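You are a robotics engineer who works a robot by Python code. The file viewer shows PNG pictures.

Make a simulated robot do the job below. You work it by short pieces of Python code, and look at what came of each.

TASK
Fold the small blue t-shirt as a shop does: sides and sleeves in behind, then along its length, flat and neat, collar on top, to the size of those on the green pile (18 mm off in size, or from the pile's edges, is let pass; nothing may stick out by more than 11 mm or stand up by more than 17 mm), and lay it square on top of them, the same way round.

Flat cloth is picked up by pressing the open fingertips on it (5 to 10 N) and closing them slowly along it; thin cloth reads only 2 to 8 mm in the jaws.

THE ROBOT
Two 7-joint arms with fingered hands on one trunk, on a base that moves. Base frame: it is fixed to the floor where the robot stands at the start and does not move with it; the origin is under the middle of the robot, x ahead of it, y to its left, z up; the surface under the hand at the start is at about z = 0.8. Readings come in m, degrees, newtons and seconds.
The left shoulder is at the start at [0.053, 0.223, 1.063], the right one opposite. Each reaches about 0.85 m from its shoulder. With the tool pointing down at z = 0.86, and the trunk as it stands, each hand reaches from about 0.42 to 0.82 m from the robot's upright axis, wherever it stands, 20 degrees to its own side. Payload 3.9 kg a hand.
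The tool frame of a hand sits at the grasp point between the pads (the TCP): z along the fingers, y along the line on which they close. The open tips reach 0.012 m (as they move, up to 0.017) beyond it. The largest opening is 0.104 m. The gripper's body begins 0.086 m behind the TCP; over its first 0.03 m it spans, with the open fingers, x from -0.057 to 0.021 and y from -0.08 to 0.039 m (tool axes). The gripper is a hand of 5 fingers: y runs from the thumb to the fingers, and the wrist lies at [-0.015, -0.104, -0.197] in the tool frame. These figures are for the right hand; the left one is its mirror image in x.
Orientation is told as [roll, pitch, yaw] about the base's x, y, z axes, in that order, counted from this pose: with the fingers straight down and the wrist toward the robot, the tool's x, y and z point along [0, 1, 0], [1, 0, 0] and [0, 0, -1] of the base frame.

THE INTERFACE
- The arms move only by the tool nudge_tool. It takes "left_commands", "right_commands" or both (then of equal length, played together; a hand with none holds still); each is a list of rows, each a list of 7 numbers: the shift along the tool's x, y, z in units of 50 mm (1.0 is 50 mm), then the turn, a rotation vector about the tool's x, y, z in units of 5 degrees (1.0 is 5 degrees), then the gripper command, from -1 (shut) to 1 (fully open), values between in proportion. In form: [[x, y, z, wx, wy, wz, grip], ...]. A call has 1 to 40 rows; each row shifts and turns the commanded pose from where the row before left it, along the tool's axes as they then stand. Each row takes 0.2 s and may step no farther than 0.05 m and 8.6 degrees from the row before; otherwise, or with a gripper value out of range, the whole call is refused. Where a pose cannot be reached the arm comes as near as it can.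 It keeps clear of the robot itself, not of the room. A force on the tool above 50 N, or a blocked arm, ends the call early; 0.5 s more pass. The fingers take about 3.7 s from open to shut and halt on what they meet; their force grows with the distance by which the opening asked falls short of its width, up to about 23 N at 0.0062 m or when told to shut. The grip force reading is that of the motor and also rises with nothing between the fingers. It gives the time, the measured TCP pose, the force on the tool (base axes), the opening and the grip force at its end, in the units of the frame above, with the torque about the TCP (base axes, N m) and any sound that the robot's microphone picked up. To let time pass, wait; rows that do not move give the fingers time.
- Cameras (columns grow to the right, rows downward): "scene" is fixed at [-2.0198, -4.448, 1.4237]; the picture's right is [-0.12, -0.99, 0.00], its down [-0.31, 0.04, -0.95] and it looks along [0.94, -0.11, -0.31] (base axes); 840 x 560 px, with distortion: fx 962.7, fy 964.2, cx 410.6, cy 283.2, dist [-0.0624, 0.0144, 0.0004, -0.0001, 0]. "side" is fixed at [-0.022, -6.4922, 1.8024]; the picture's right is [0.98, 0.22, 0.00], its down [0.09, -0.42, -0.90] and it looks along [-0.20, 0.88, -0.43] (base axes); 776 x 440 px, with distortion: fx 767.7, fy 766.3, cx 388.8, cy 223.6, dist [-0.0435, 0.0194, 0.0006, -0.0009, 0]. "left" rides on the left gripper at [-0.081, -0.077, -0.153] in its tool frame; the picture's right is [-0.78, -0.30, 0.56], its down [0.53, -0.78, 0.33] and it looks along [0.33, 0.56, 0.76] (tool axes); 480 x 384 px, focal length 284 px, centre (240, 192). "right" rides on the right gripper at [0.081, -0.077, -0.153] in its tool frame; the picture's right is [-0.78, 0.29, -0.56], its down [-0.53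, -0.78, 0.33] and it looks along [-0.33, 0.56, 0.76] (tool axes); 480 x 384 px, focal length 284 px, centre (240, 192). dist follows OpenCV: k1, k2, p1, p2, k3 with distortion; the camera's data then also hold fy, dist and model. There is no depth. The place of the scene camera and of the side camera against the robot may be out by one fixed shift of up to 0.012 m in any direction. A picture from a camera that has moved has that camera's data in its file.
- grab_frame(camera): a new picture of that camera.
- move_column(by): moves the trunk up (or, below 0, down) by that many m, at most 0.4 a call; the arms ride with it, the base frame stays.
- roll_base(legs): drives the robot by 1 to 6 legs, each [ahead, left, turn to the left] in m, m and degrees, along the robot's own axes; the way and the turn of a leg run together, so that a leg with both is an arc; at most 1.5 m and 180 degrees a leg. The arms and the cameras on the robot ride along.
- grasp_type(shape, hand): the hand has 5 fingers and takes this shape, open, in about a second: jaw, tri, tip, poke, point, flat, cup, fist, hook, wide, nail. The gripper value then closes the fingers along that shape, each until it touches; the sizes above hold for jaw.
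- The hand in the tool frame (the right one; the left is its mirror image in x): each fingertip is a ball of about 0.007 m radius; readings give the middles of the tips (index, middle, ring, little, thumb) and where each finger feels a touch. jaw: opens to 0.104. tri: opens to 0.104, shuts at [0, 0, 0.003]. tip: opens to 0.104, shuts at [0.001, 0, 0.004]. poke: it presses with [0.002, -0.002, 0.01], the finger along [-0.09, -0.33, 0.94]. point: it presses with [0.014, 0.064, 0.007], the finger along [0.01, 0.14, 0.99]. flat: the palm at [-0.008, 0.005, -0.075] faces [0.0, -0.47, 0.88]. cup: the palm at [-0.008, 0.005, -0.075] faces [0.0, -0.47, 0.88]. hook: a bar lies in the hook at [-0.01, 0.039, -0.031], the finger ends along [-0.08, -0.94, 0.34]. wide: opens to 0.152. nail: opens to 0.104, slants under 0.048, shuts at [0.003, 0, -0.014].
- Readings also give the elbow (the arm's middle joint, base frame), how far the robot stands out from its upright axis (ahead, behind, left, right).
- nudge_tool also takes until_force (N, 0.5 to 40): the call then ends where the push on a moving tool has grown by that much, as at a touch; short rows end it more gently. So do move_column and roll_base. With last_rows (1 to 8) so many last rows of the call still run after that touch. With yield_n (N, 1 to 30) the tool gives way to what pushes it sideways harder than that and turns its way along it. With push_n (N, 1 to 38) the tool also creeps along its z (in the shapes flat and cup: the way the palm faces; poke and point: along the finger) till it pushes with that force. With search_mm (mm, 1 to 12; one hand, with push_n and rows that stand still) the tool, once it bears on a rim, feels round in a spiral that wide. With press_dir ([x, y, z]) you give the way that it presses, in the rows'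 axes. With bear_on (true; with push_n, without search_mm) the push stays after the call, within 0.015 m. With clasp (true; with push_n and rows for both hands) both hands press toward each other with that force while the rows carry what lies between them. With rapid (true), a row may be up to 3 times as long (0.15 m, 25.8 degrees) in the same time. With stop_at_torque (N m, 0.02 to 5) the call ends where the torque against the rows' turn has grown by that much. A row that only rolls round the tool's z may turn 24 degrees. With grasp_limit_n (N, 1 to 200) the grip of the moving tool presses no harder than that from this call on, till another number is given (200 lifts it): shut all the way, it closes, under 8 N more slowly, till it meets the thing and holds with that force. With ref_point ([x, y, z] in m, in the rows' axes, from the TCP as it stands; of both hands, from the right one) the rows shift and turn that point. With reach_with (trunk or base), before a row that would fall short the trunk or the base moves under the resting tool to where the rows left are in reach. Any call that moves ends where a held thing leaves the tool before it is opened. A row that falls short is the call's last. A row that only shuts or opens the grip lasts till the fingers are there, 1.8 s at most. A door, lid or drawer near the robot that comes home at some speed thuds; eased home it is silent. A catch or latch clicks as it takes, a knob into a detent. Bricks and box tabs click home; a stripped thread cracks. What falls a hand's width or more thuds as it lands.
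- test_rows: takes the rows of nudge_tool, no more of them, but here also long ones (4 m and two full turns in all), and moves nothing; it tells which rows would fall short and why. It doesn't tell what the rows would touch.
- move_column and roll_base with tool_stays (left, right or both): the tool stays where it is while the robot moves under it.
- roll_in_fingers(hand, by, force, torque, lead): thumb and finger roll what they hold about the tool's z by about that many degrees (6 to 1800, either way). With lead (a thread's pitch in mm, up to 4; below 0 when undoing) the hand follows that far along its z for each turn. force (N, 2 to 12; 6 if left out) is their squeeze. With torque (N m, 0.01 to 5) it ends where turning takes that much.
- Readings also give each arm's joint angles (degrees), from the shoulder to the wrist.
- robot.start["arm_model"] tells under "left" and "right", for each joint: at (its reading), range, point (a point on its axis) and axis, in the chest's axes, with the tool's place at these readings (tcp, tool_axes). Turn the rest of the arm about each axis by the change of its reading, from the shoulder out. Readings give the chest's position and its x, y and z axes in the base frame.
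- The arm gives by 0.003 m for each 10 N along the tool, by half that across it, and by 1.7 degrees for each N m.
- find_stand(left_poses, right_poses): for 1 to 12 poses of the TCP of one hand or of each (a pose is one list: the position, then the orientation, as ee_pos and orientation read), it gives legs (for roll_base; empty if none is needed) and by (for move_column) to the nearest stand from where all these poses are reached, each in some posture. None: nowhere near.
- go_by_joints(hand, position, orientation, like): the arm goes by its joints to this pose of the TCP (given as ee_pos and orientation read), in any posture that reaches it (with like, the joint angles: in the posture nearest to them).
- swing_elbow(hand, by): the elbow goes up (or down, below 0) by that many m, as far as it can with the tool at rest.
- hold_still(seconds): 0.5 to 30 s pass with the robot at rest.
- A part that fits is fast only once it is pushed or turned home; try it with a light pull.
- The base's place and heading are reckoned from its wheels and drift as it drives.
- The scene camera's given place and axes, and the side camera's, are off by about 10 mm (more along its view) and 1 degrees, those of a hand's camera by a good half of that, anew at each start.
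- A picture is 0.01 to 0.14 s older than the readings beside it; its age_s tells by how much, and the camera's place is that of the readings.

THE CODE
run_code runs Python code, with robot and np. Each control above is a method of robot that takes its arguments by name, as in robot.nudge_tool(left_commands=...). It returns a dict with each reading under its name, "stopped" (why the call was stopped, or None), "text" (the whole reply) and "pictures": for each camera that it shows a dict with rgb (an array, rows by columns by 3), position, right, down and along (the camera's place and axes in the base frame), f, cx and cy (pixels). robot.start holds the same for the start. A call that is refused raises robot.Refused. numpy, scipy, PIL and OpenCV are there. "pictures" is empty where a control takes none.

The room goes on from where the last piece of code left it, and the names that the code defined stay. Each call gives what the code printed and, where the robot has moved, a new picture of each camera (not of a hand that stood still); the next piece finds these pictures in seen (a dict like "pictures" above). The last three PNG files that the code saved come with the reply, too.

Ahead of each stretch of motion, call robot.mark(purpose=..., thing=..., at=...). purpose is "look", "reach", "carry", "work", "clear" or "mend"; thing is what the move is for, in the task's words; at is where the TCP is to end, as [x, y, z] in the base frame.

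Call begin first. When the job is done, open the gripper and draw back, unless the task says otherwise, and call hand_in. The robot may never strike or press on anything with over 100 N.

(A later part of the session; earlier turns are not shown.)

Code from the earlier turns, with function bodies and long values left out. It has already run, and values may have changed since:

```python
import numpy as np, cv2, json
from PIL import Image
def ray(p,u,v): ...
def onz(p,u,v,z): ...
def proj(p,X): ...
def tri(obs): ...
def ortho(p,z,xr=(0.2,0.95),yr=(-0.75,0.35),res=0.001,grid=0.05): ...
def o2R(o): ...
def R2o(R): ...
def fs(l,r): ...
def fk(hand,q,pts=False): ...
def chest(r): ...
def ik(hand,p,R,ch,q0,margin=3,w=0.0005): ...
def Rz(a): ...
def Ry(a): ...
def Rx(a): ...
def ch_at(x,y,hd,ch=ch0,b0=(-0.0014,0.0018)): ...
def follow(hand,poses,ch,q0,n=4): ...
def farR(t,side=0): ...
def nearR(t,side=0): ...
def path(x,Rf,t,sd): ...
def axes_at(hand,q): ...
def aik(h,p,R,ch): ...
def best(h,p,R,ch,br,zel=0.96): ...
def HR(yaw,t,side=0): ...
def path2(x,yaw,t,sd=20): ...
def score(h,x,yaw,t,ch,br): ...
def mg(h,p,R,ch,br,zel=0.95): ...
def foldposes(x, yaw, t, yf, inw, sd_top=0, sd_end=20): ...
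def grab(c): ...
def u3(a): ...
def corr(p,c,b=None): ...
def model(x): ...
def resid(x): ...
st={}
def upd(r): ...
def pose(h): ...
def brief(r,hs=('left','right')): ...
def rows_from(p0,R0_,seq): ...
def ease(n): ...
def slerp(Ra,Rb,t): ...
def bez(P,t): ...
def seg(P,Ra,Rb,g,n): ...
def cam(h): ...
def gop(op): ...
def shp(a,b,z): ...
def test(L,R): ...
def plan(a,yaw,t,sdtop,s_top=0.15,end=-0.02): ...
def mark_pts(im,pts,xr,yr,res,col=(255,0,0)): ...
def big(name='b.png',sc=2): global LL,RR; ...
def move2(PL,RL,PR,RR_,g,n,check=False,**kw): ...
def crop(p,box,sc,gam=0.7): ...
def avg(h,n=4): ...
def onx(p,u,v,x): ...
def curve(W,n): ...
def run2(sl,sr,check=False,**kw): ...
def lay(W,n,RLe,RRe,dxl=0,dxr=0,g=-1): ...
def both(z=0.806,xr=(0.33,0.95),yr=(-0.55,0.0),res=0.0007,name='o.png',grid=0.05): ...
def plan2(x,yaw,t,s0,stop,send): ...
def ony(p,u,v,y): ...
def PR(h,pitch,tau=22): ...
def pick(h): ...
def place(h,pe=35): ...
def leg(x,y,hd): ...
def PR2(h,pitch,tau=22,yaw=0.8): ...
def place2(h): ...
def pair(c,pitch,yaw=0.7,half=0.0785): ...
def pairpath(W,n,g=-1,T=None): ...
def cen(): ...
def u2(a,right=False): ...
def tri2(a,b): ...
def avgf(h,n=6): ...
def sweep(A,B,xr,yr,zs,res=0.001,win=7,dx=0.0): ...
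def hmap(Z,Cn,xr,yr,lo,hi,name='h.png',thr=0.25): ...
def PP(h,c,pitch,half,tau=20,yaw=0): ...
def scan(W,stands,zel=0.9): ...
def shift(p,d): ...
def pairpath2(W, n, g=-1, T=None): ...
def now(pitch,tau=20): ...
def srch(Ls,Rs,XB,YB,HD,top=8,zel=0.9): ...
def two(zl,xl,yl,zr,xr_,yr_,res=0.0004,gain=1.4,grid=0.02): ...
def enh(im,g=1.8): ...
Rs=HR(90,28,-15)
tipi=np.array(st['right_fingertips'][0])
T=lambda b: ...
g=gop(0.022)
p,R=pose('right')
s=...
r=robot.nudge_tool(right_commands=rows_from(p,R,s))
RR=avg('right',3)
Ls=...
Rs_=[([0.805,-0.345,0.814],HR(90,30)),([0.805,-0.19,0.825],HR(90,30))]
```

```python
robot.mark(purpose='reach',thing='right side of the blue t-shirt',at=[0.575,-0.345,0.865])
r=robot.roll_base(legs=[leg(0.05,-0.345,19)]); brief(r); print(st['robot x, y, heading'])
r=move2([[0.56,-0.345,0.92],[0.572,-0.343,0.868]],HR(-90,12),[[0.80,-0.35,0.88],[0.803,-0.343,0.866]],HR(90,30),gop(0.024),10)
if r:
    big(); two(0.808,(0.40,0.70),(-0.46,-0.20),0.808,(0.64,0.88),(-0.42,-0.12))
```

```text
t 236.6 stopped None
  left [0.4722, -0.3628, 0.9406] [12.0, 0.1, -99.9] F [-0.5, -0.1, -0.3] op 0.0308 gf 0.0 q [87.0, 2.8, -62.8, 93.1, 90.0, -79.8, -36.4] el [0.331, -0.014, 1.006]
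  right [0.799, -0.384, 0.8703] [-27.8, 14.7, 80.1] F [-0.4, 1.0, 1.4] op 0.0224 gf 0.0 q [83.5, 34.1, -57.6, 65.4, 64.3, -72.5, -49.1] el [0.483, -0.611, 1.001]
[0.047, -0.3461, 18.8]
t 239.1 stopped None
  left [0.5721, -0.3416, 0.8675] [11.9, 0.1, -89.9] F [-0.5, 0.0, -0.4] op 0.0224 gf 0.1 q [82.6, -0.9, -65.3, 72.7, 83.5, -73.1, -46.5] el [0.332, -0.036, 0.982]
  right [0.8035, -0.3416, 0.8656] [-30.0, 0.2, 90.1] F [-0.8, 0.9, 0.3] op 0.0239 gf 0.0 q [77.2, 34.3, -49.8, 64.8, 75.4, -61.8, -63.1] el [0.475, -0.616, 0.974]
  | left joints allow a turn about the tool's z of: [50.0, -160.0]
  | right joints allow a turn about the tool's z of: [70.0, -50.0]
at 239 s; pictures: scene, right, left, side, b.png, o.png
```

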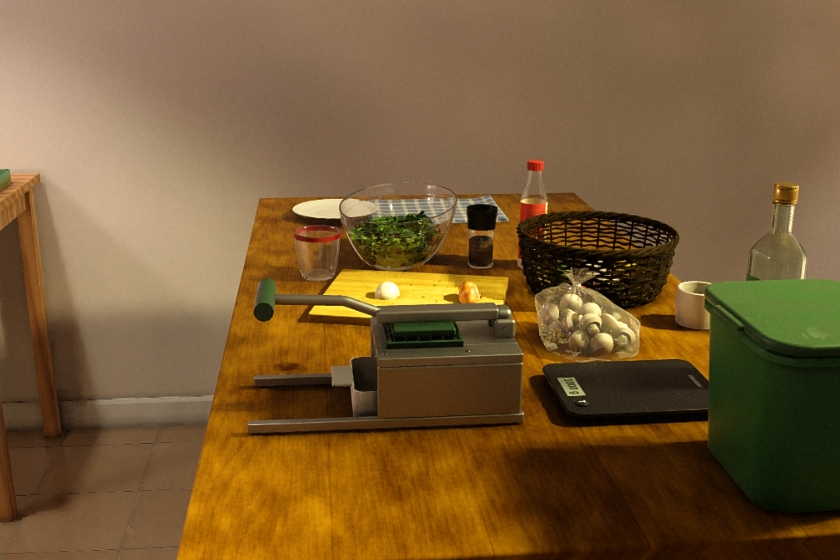

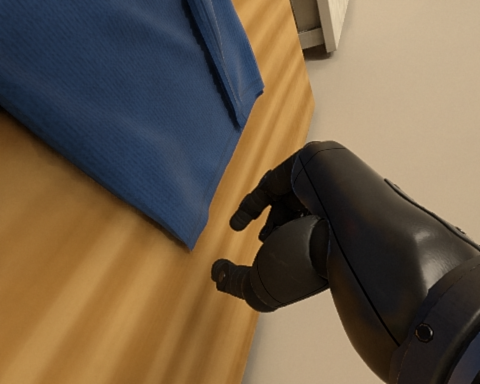

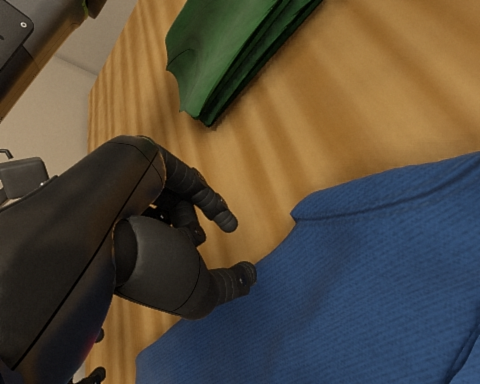

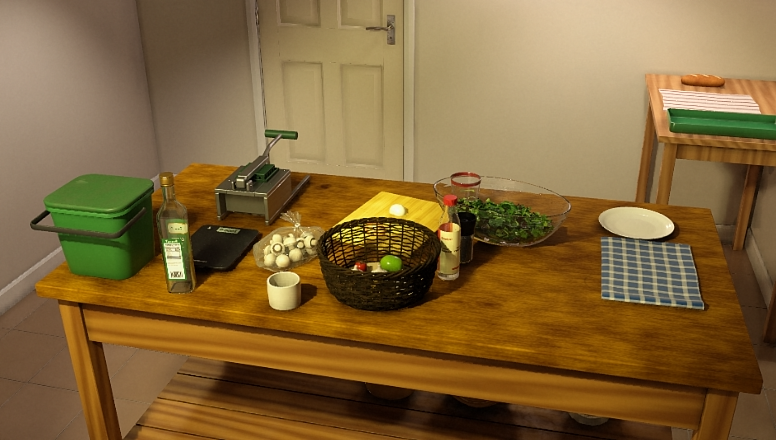

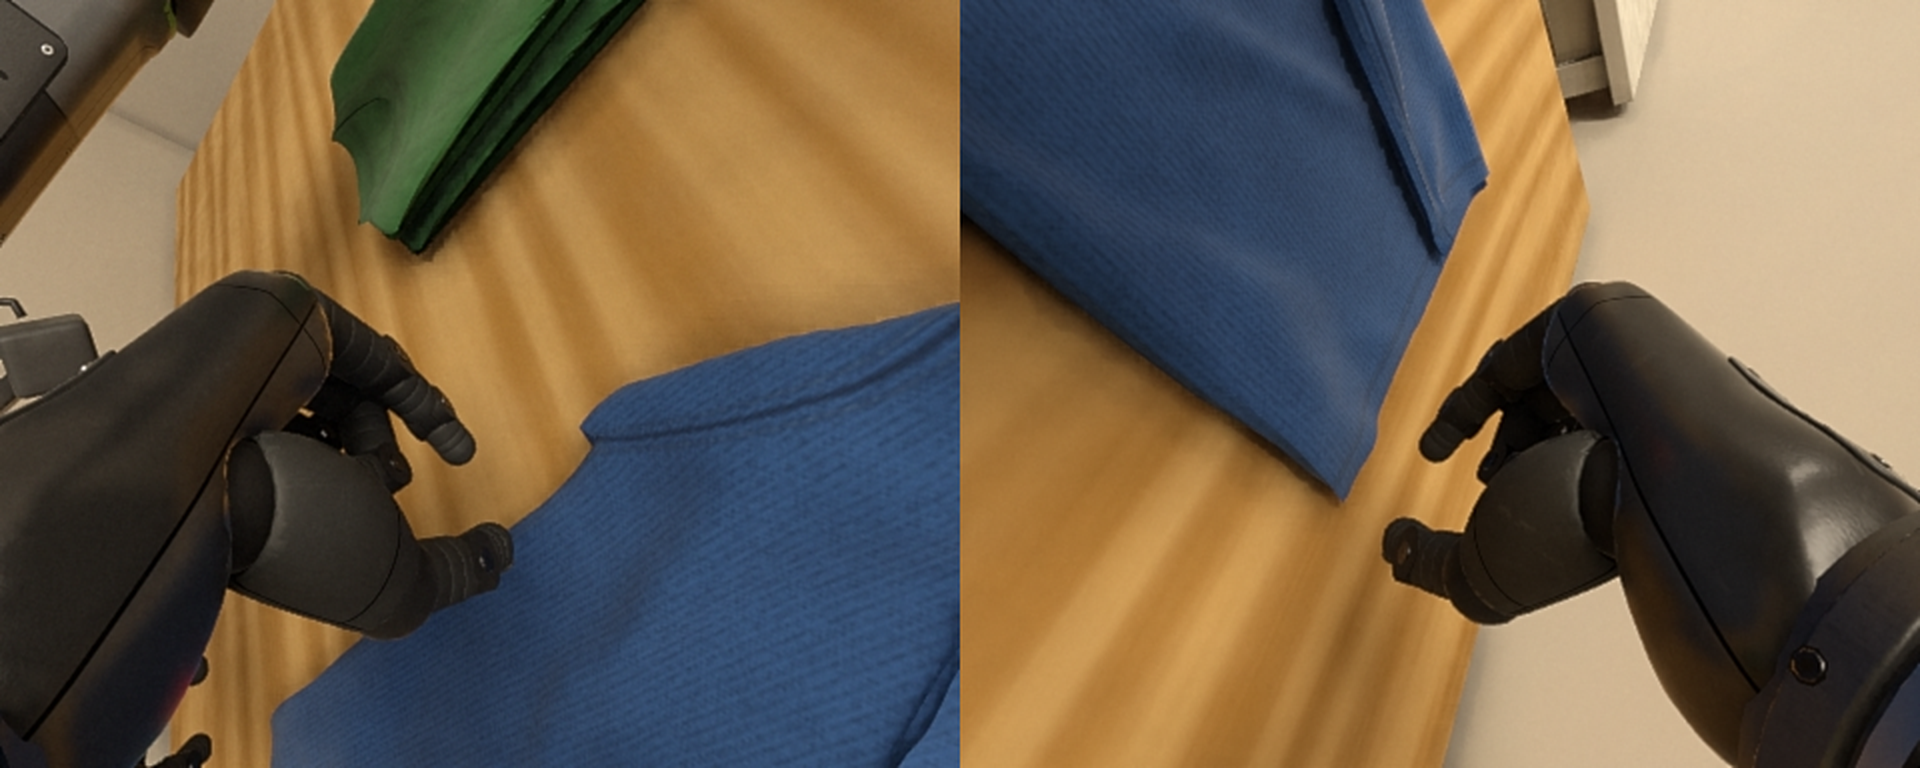

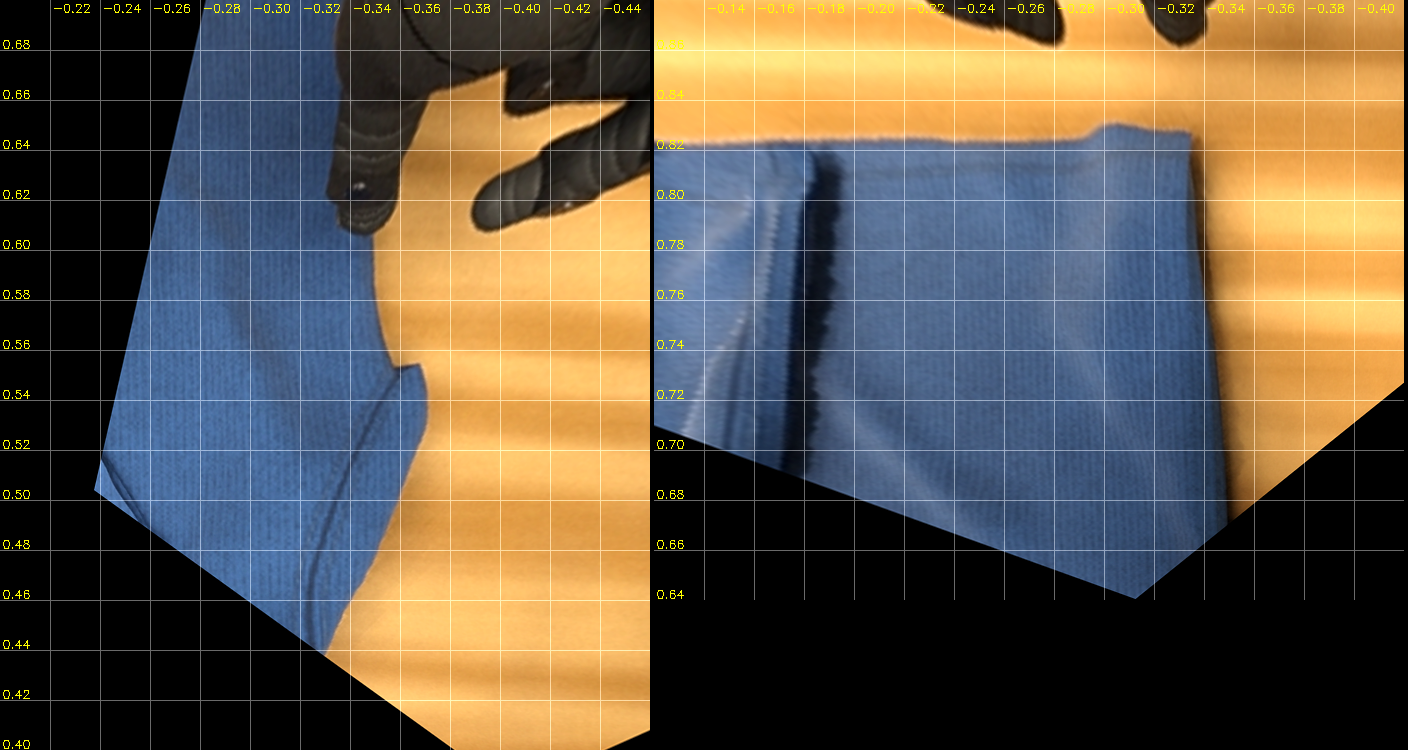

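```python
robot.mark(purpose='work',thing='right side of the blue t-shirt',at=[0.578,-0.337,0.813])
g0=gop(0.026)
r=move2([[0.577,-0.337,0.85],[0.577,-0.337,0.815]],HR(-90,12),[[0.801,-0.328,0.85],[0.800,-0.328,0.815]],HR(90,30),g0,7)
z=[[0,0,0,0,0,0,g0]]*4
r=robot.nudge_tool(left_commands=z,right_commands=z,push_n=6);brief(r);big('b0.png')
z=[[0,0,0,0,0,0,float(g)] for g in np.linspace(g0,-1,7)[1:]]+[[0,0,0,0,0,0,-1]]*2
r=robot.nudge_tool(left_commands=z,right_commands=z,push_n=6);brief(r);big()
```

```text
t 241.0 stopped None
  left [0.5771, -0.337, 0.815] [12.2, 0.1, -89.9] F [-0.5, -0.5, -0.9] op 0.0256 gf 0.1 q [78.4, -0.1, -68.2, 70.9, 82.0, -68.5, -50.5] el [0.324, -0.034, 0.957]
  right [0.8002, -0.3279, 0.8151] [-30.0, 0.2, 90.0] F [-0.8, 1.0, 0.4] op 0.0256 gf 0.1 q [72.7, 32.4, -50.4, 63.6, 73.5, -56.8, -64.0] el [0.47, -0.608, 0.95]
  | left joints allow a turn about the tool's z of: [50.0, -160.0]
  | right joints allow a turn about the tool's z of: [60.0, -50.0]
t 242.4 stopped None
  left [0.5779, -0.338, 0.8125] [12.5, 0.2, -90.0] F [-0.9, 0.5, 6.4] op 0.0276 gf 0.0 q [78.2, -0.4, -68.3, 70.1, 81.8, -68.2, -51.1] el [0.325, -0.036, 0.956]
  right [0.8016, -0.3276, 0.8125] [-30.1, 0.0, 90.1] F [-1.6, 0.3, 5.0] op 0.0241 gf 0.0 q [72.6, 31.9, -50.2, 62.4, 73.8, -56.3, -65.2] el [0.47, -0.605, 0.949]
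  | left_touch: [[-0.0031, 0.0213, 0.0121], -, -, -, -]
  | right_touch: [[0.0032, 0.0212, 0.0125], -, -, -, [0.0029, -0.0241, 0.0116]]
  | left joints allow a turn about the tool's z of: [50.0, -130.0]
  | right joints allow a turn about the tool's z of: [60.0, -50.0]
t 245.5 stopped None
  left [0.5788, -0.3381, 0.8118] [12.5, -0.1, -89.9] F [-0.4, 1.1, 6.9] op 0.0065 gf 22.7 q [78.0, -0.5, -68.2, 69.9, 81.9, -68.0, -51.4] el [0.324, -0.037, 0.955]
  right [0.8031, -0.327, 0.8123] [-30.2, -0.3, 89.7] F [-1.4, 0.7, 6.4] op 0.0061 gf 22.6 q [72.5, 31.8, -50.1, 62.2, 73.7, -55.9, -64.9] el [0.47, -0.605, 0.948]
  | left_touch: [[-0.0045, 0.0087, 0.0102], -, -, -, -]
  | right_touch: [[0.0037, 0.0073, 0.0108], -, -, -, -]
  | left joints allow a turn about the tool's z of: [50.0, -130.0]
  | right joints allow a turn about the tool's z of: [60.0, -50.0]
at 246 s; pictures: scene, right, left, side, b0.png, b.png
```

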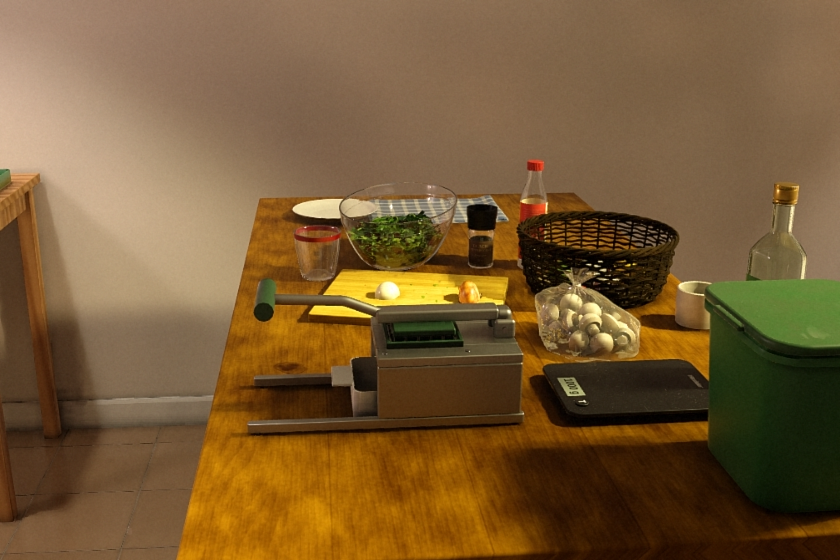

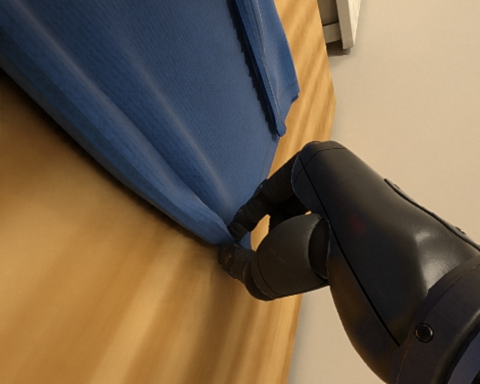

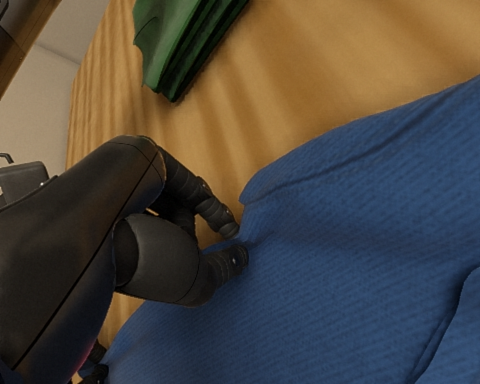

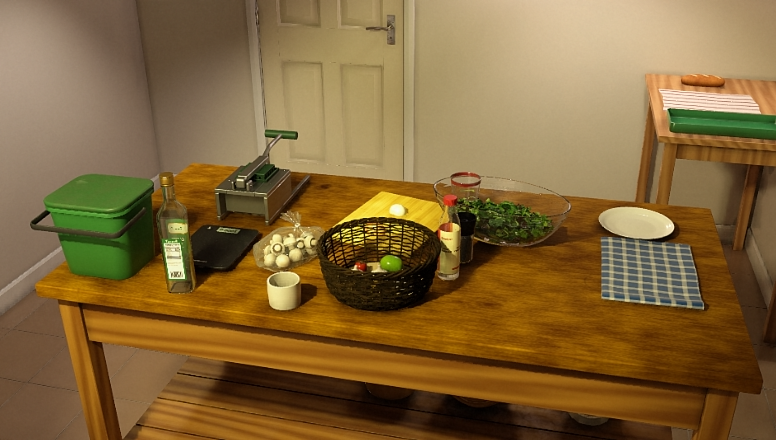

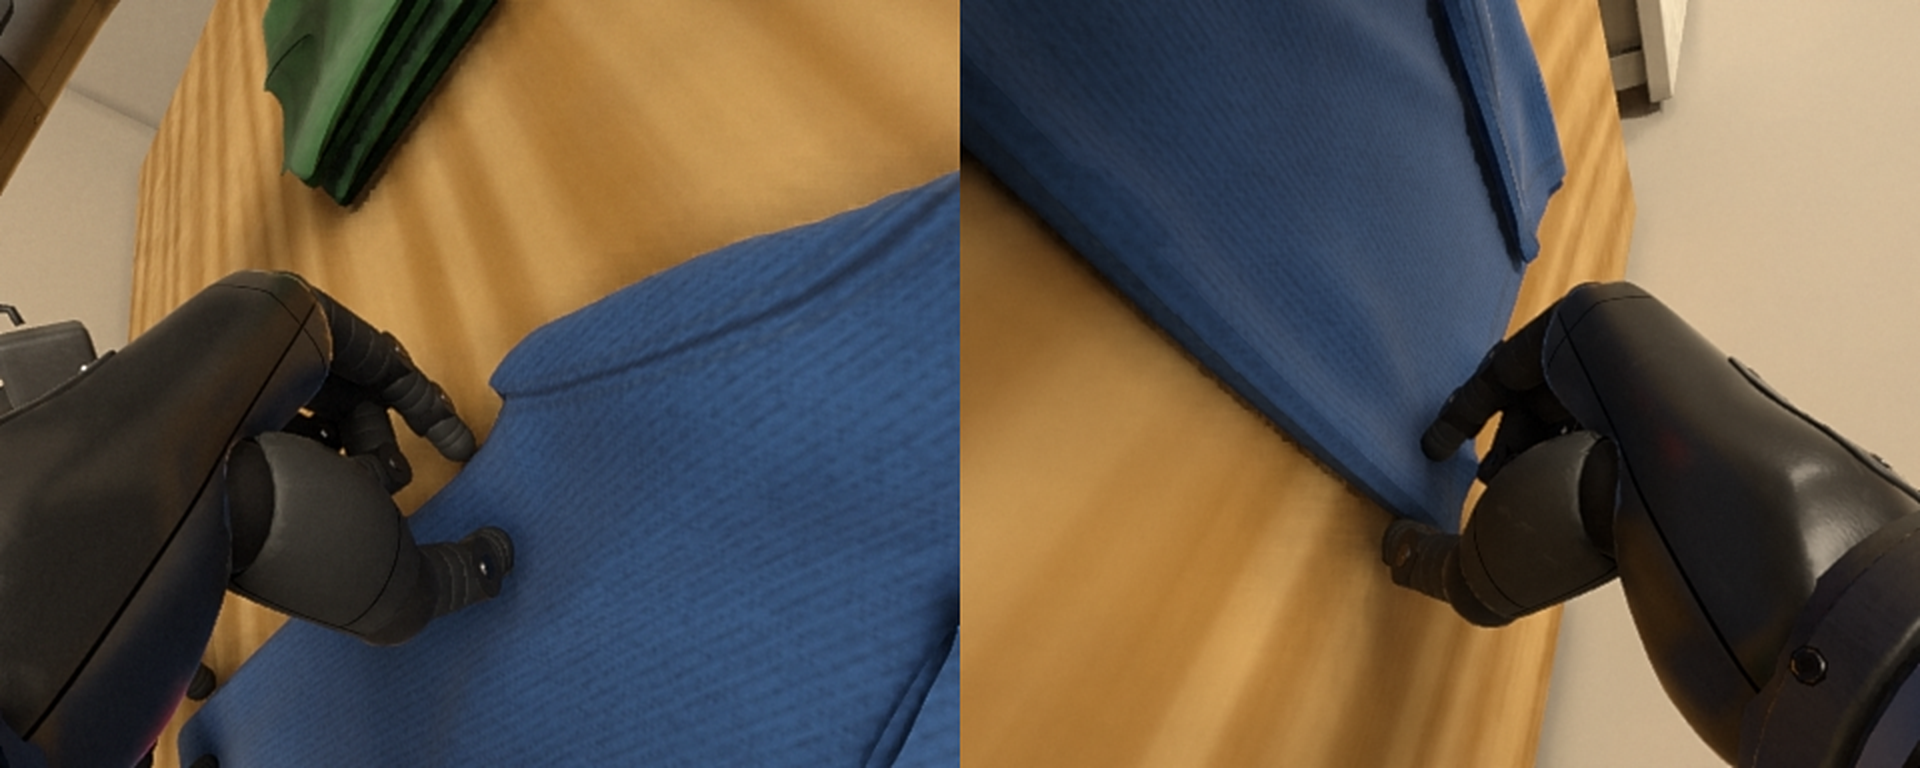

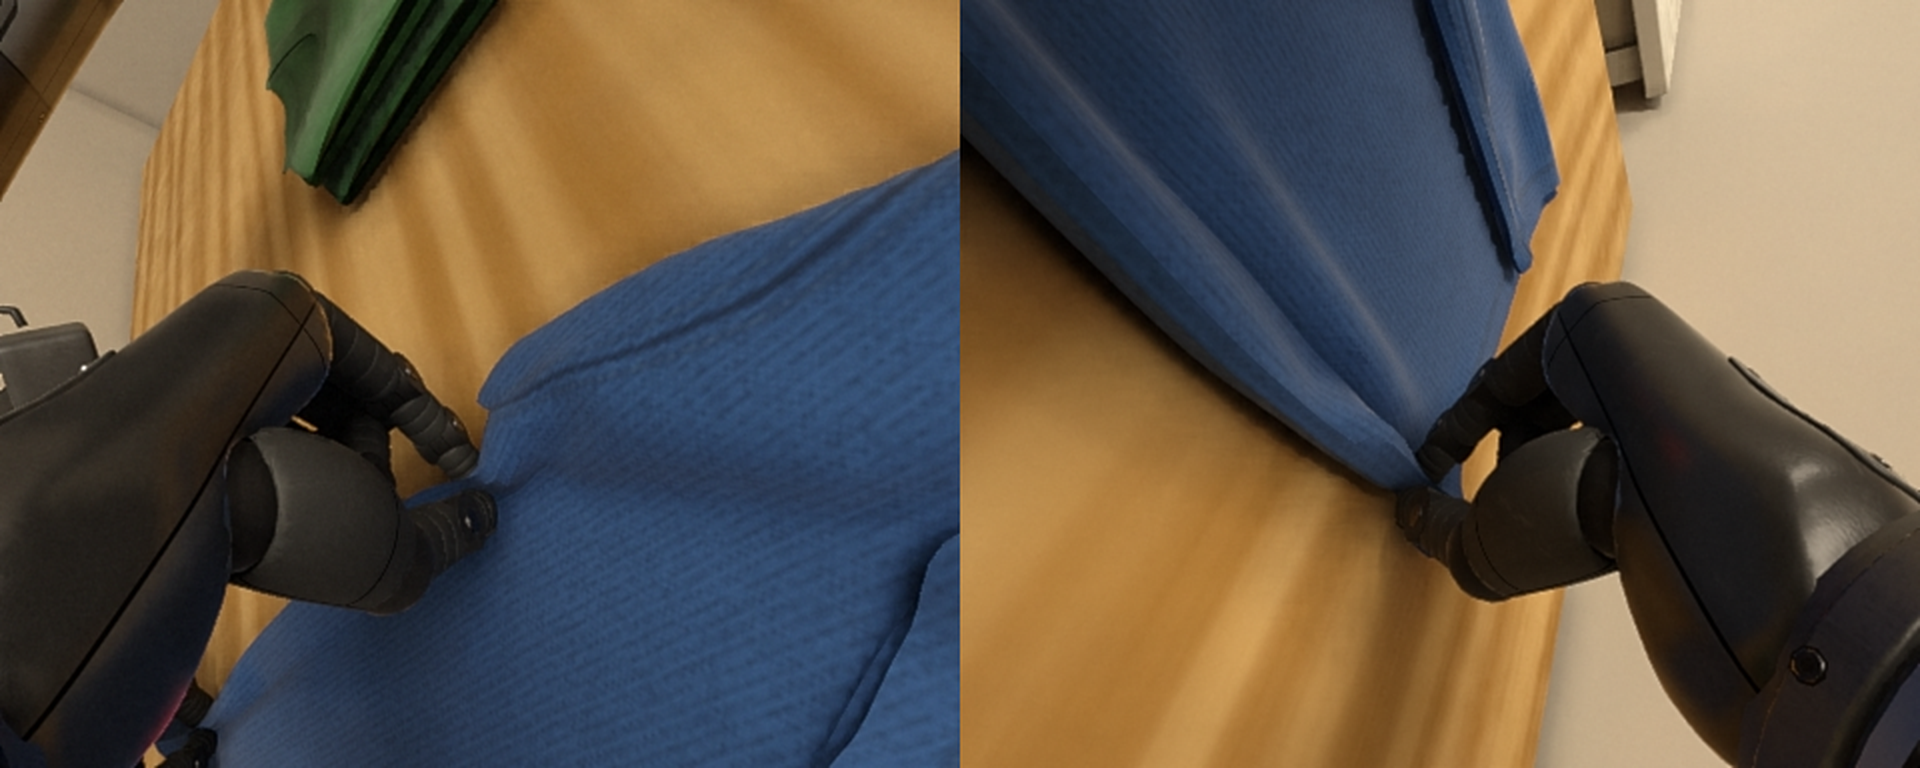

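```python
robot.mark(purpose='work',thing='fold right side of the blue t-shirt',at=[0.578,-0.22,0.83])
pl,Rl=pose('left');pr,Rr=pose('right')
sl,sr=lay([[0,0],[0.002,0.03],[0.02,0.062],[0.052,0.078],[0.088,0.063],[0.108,0.038]],18,HR(-90,12),HR(90,30))
# the hem corner starts 11 mm farther in
sr=[(p+[0,-0.011*t,-0.004*np.sin(np.pi*t)],R,g) for (p,R,g),t in zip(sr,ease(18))]
r=run2(sl,sr)
if r:
    big(); two(0.808,(0.36,0.70),(-0.46,-0.16),0.808,(0.64,0.88),(-0.36,-0.06))
```

```text
t 249.6 stopped None
  left [0.5794, -0.2283, 0.8459] [11.7, 0.1, -89.9] F [-0.2, -0.3, -0.6] op 0.0047 gf 10.1 q [79.6, 11.8, -62.2, 74.5, 88.5, -76.0, -57.9] el [0.302, 0.03, 0.967]
  right [0.8029, -0.2309, 0.846] [-29.8, 0.3, 90.1] F [-0.7, 0.9, 0.5] op 0.0044 gf 10.2 q [80.1, 18.6, -52.3, 52.2, 67.8, -57.5, -59.8] el [0.485, -0.525, 0.975]
  | left joints allow a turn about the tool's z of: [110.0, -140.0]
  | right joints allow a turn about the tool's z of: [70.0, -20.0]
at 250 s; pictures: scene, right, left, side, b.png, o.png
```

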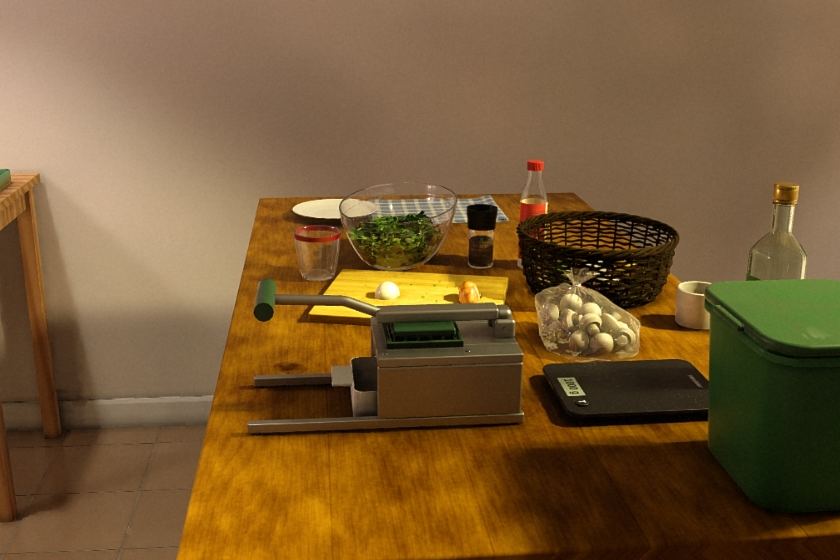

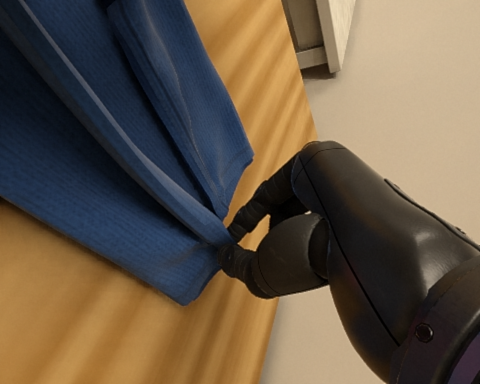

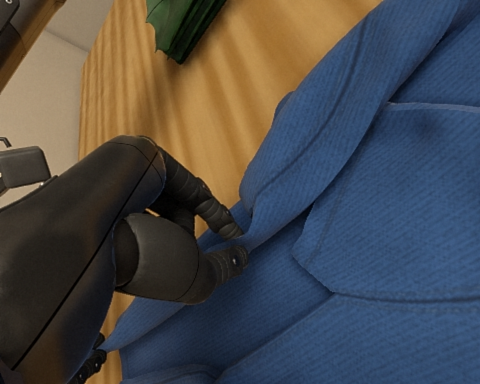

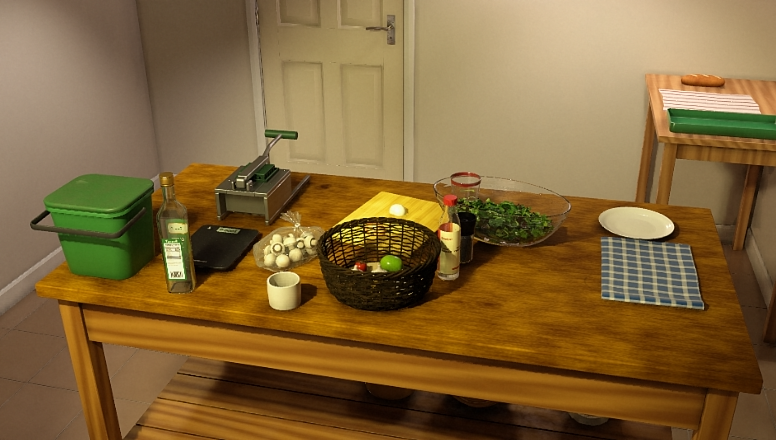

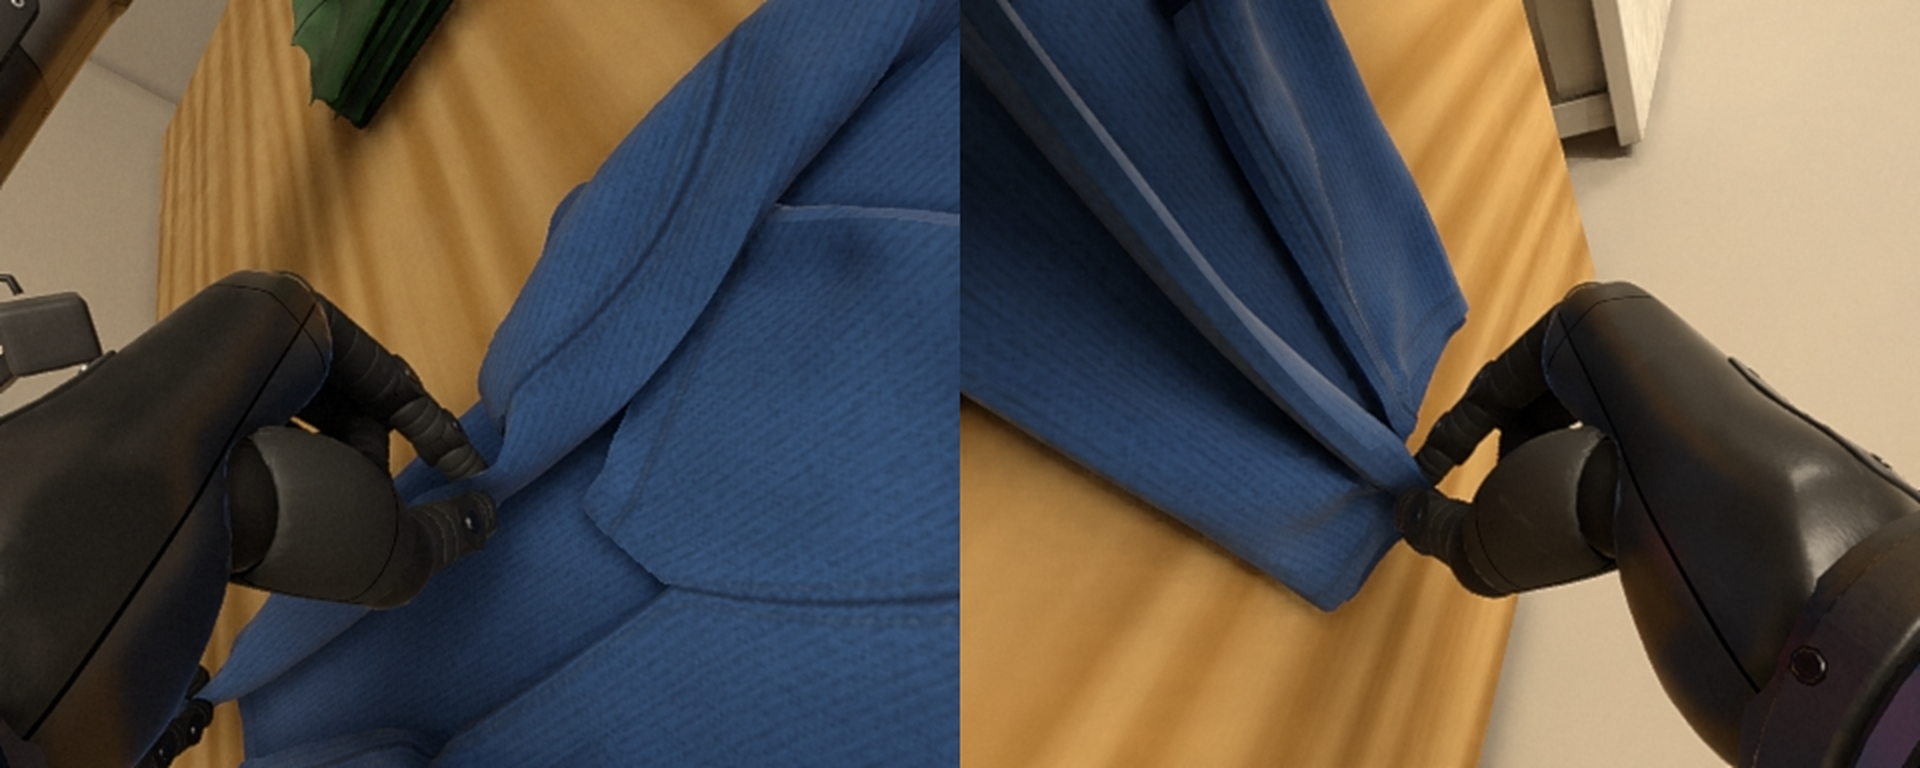

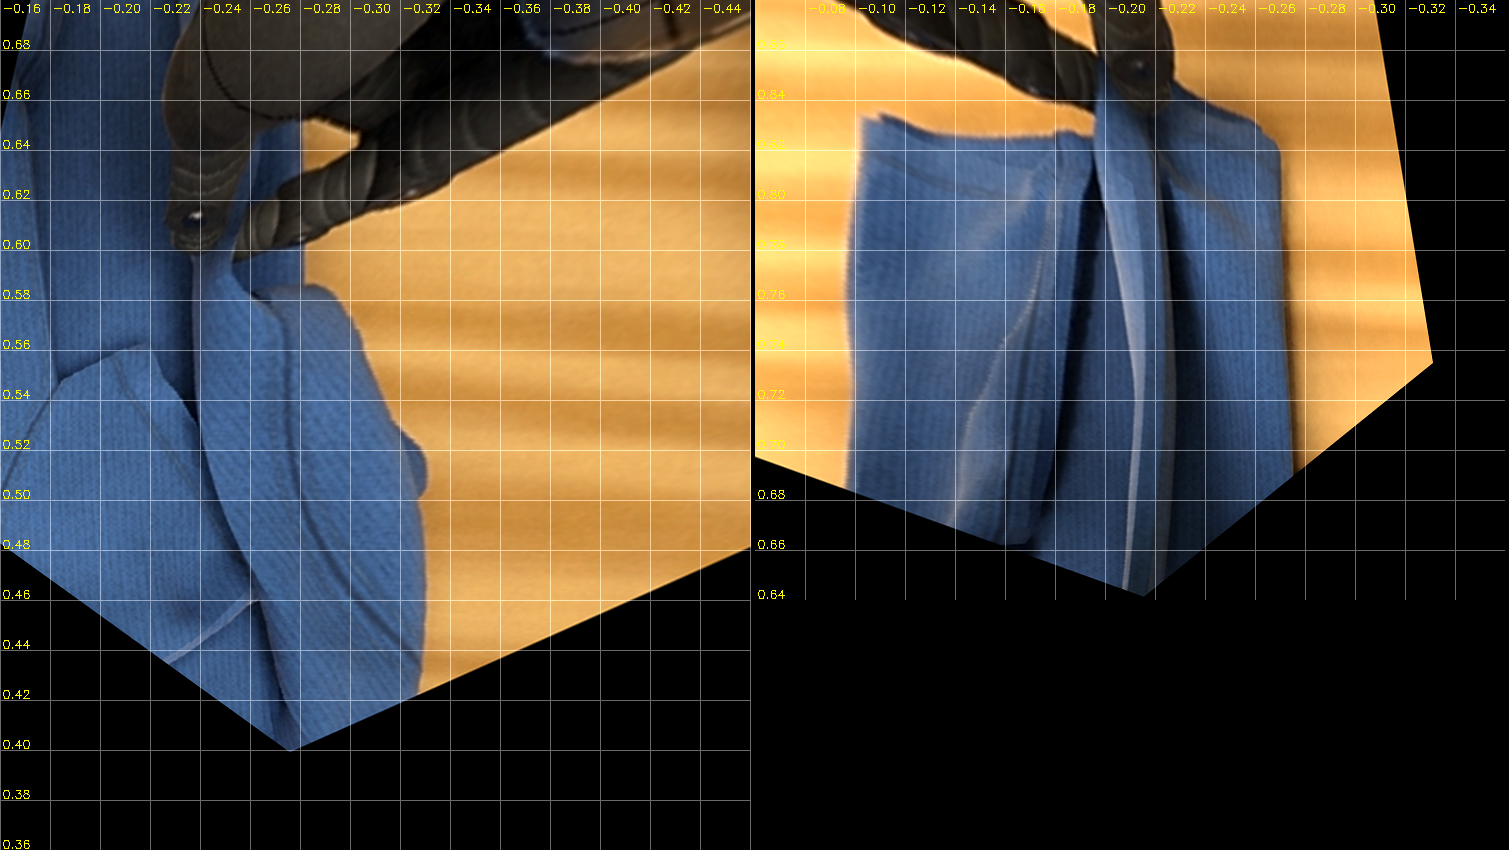

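```python
RLb=HR(-90,12,15);RRb=HR(90,30,15)
r=move2([[0.579,-0.236,0.826]],RLb,[[0.803,-0.241,0.824]],RRb,-1,6)
big(); two(0.808,(0.40,0.70),(-0.40,-0.14),0.808,(0.64,0.88),(-0.36,-0.06))
```

```text
t 251.4 stopped None
  left [0.579, -0.2364, 0.8267] [12.0, 14.7, -90.3] F [-0.9, 0.1, -0.3] op 0.0047 gf 10.2 q [83.7, 6.5, -69.9, 73.3, 79.8, -79.8, -52.4] el [0.32, 0.004, 0.986]
  right [0.804, -0.2411, 0.825] [-30.2, -15.0, 90.2] F [-0.9, 1.1, -0.4] op 0.0044 gf 10.2 q [70.0, 23.1, -43.3, 56.7, 77.9, -47.7, -68.4] el [0.468, -0.559, 0.93]
  | left joints allow a turn about the tool's z of: [60.0, -140.0]
  | right joints allow a turn about the tool's z of: [70.0, -40.0]
at 251 s; pictures: scene, right, left, side, b.png, o.png
```

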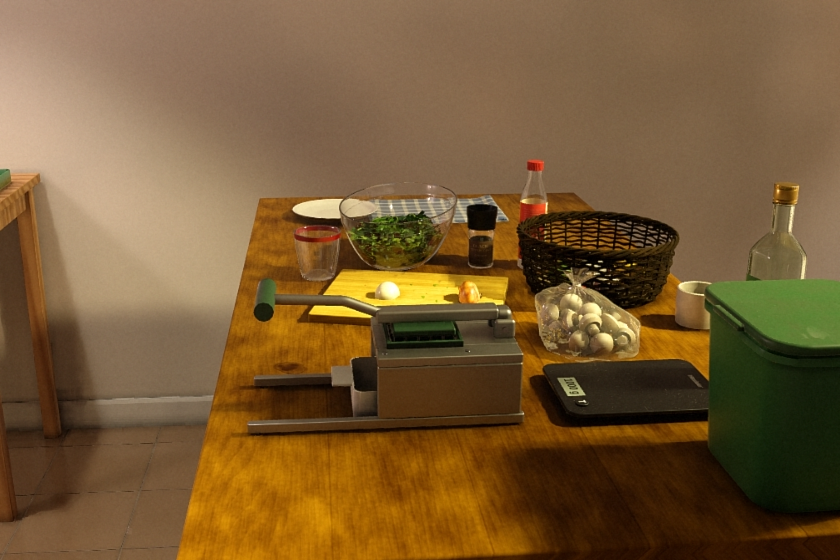

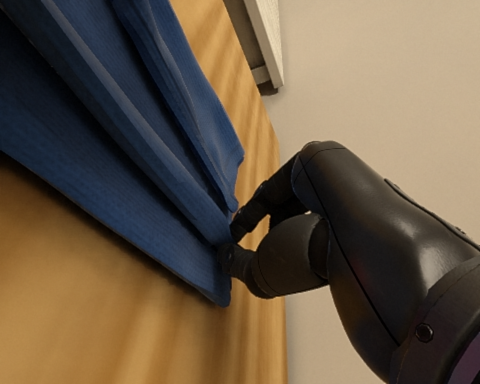

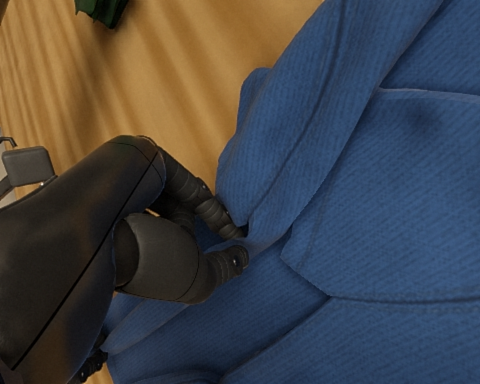

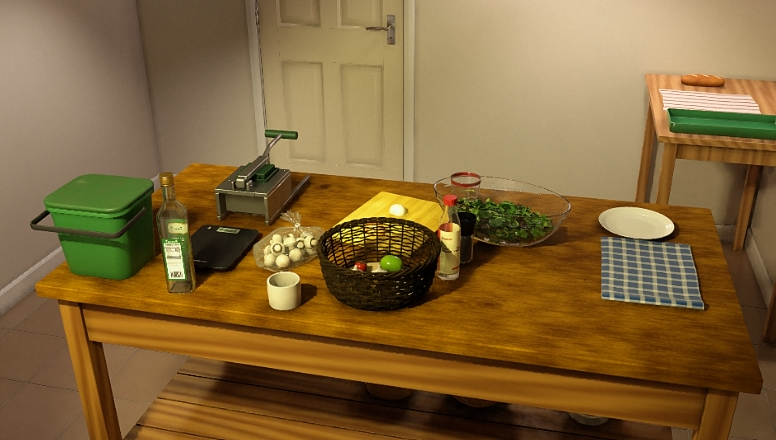

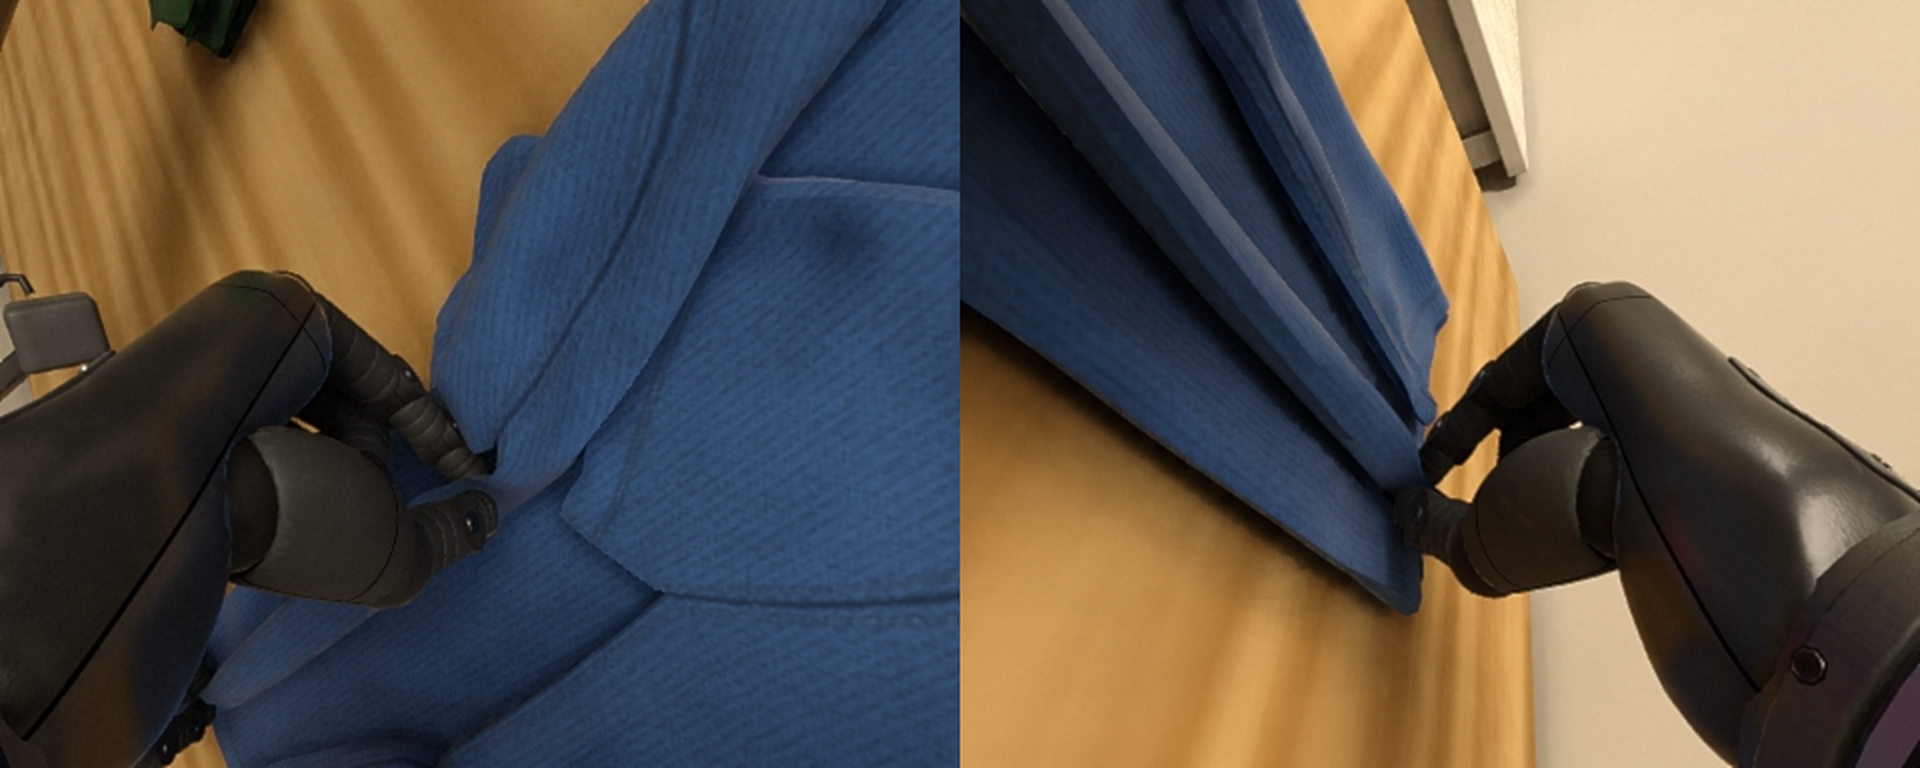

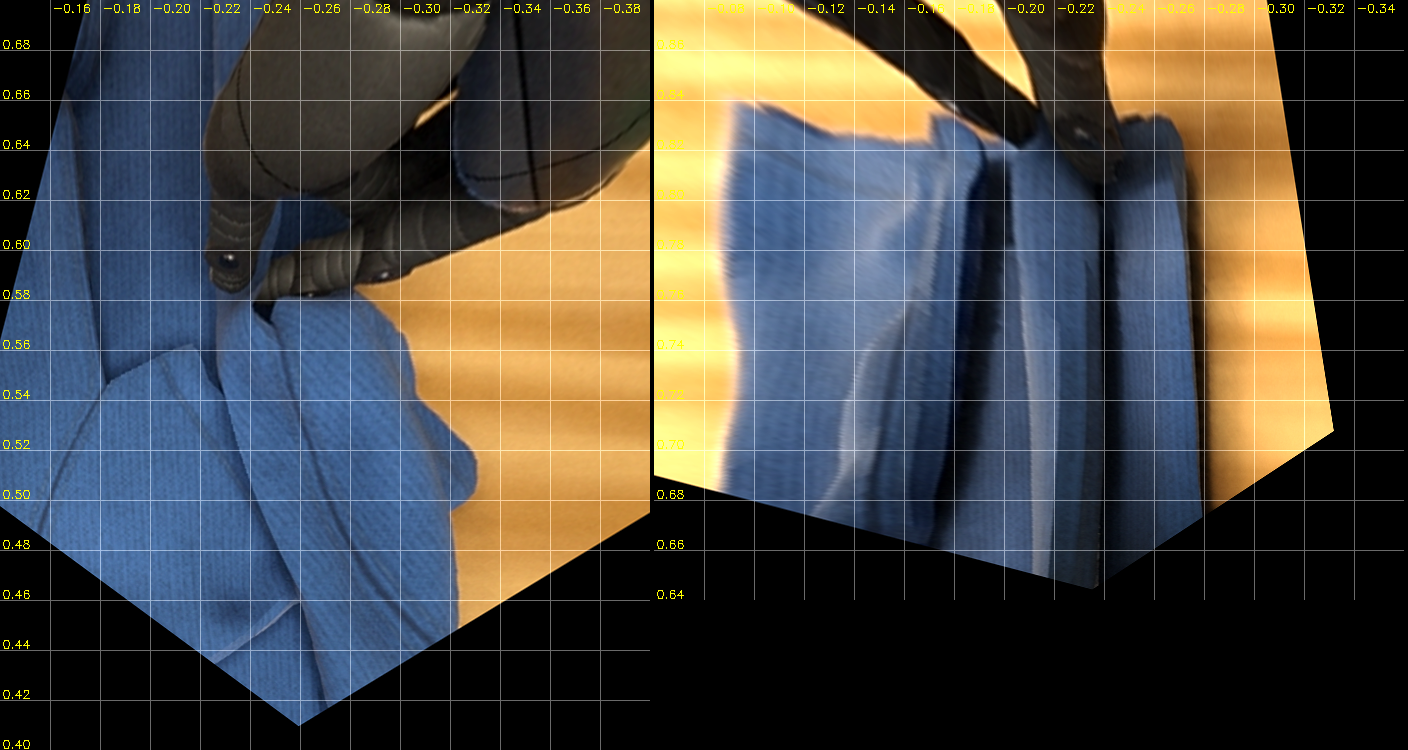

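```python
pl,Rl=pose('left');pr,Rr=pose('right');g=gop(0.022)
def rel(p,R,dy0,sweep_):
    s=[(p+[0,dy0*f,0],R,-1) for f in (0.3,0.7,1,1)]
    q=p+[0,dy0,0]
    s+=[(q+[0,0.009*f,0.001*f],R,g) for f in (0.3,0.65,1,1)]
    q=q+[0,0.009,0.001]
    s+=[(q+[0,sweep_*f,0.001*f],R,g) for f in np.linspace(0,1,7)[1:]]
    return s
sl=rel(pl,Rl,-0.008,0.036);sr=rel(pr,Rr,-0.013,0.043)
sl+=seg([sl[-1][0],[0.577,-0.19,0.90],[0.52,-0.29,0.92]],Rl,HR(-90,12,5),gop(0.03),10)
sr+=[(sr[-1][0]+[0,0.003*min(k,2),0.004*min(k,2)],Rr,g) for k in range(1,11)]
r=run2(sl,sr)
big(); two(0.808,(0.32,0.66),(-0.42,-0.12),0.808,(0.64,0.88),(-0.36,-0.06))
```

```text
t 256.5 stopped None
  left [0.5197, -0.2909, 0.9199] [12.0, 5.3, -90.1] F [-0.9, 0.6, -0.5] op 0.0302 gf 0.0 q [86.9, 8.1, -63.1, 89.0, 85.6, -82.0, -36.9] el [0.32, 0.015, 1.006]
  right [0.8043, -0.1959, 0.8349] [-30.2, -14.9, 90.2] F [-0.9, 0.6, -0.6] op 0.0226 gf 0.0 q [74.0, 17.3, -46.1, 51.1, 76.1, -46.0, -66.4] el [0.475, -0.523, 0.944]
  | left joints allow a turn about the tool's z of: [100.0, -190.0]
  | right joints allow a turn about the tool's z of: [60.0, -30.0]
at 257 s; pictures: scene, right, left, side, b.png, o.png
```

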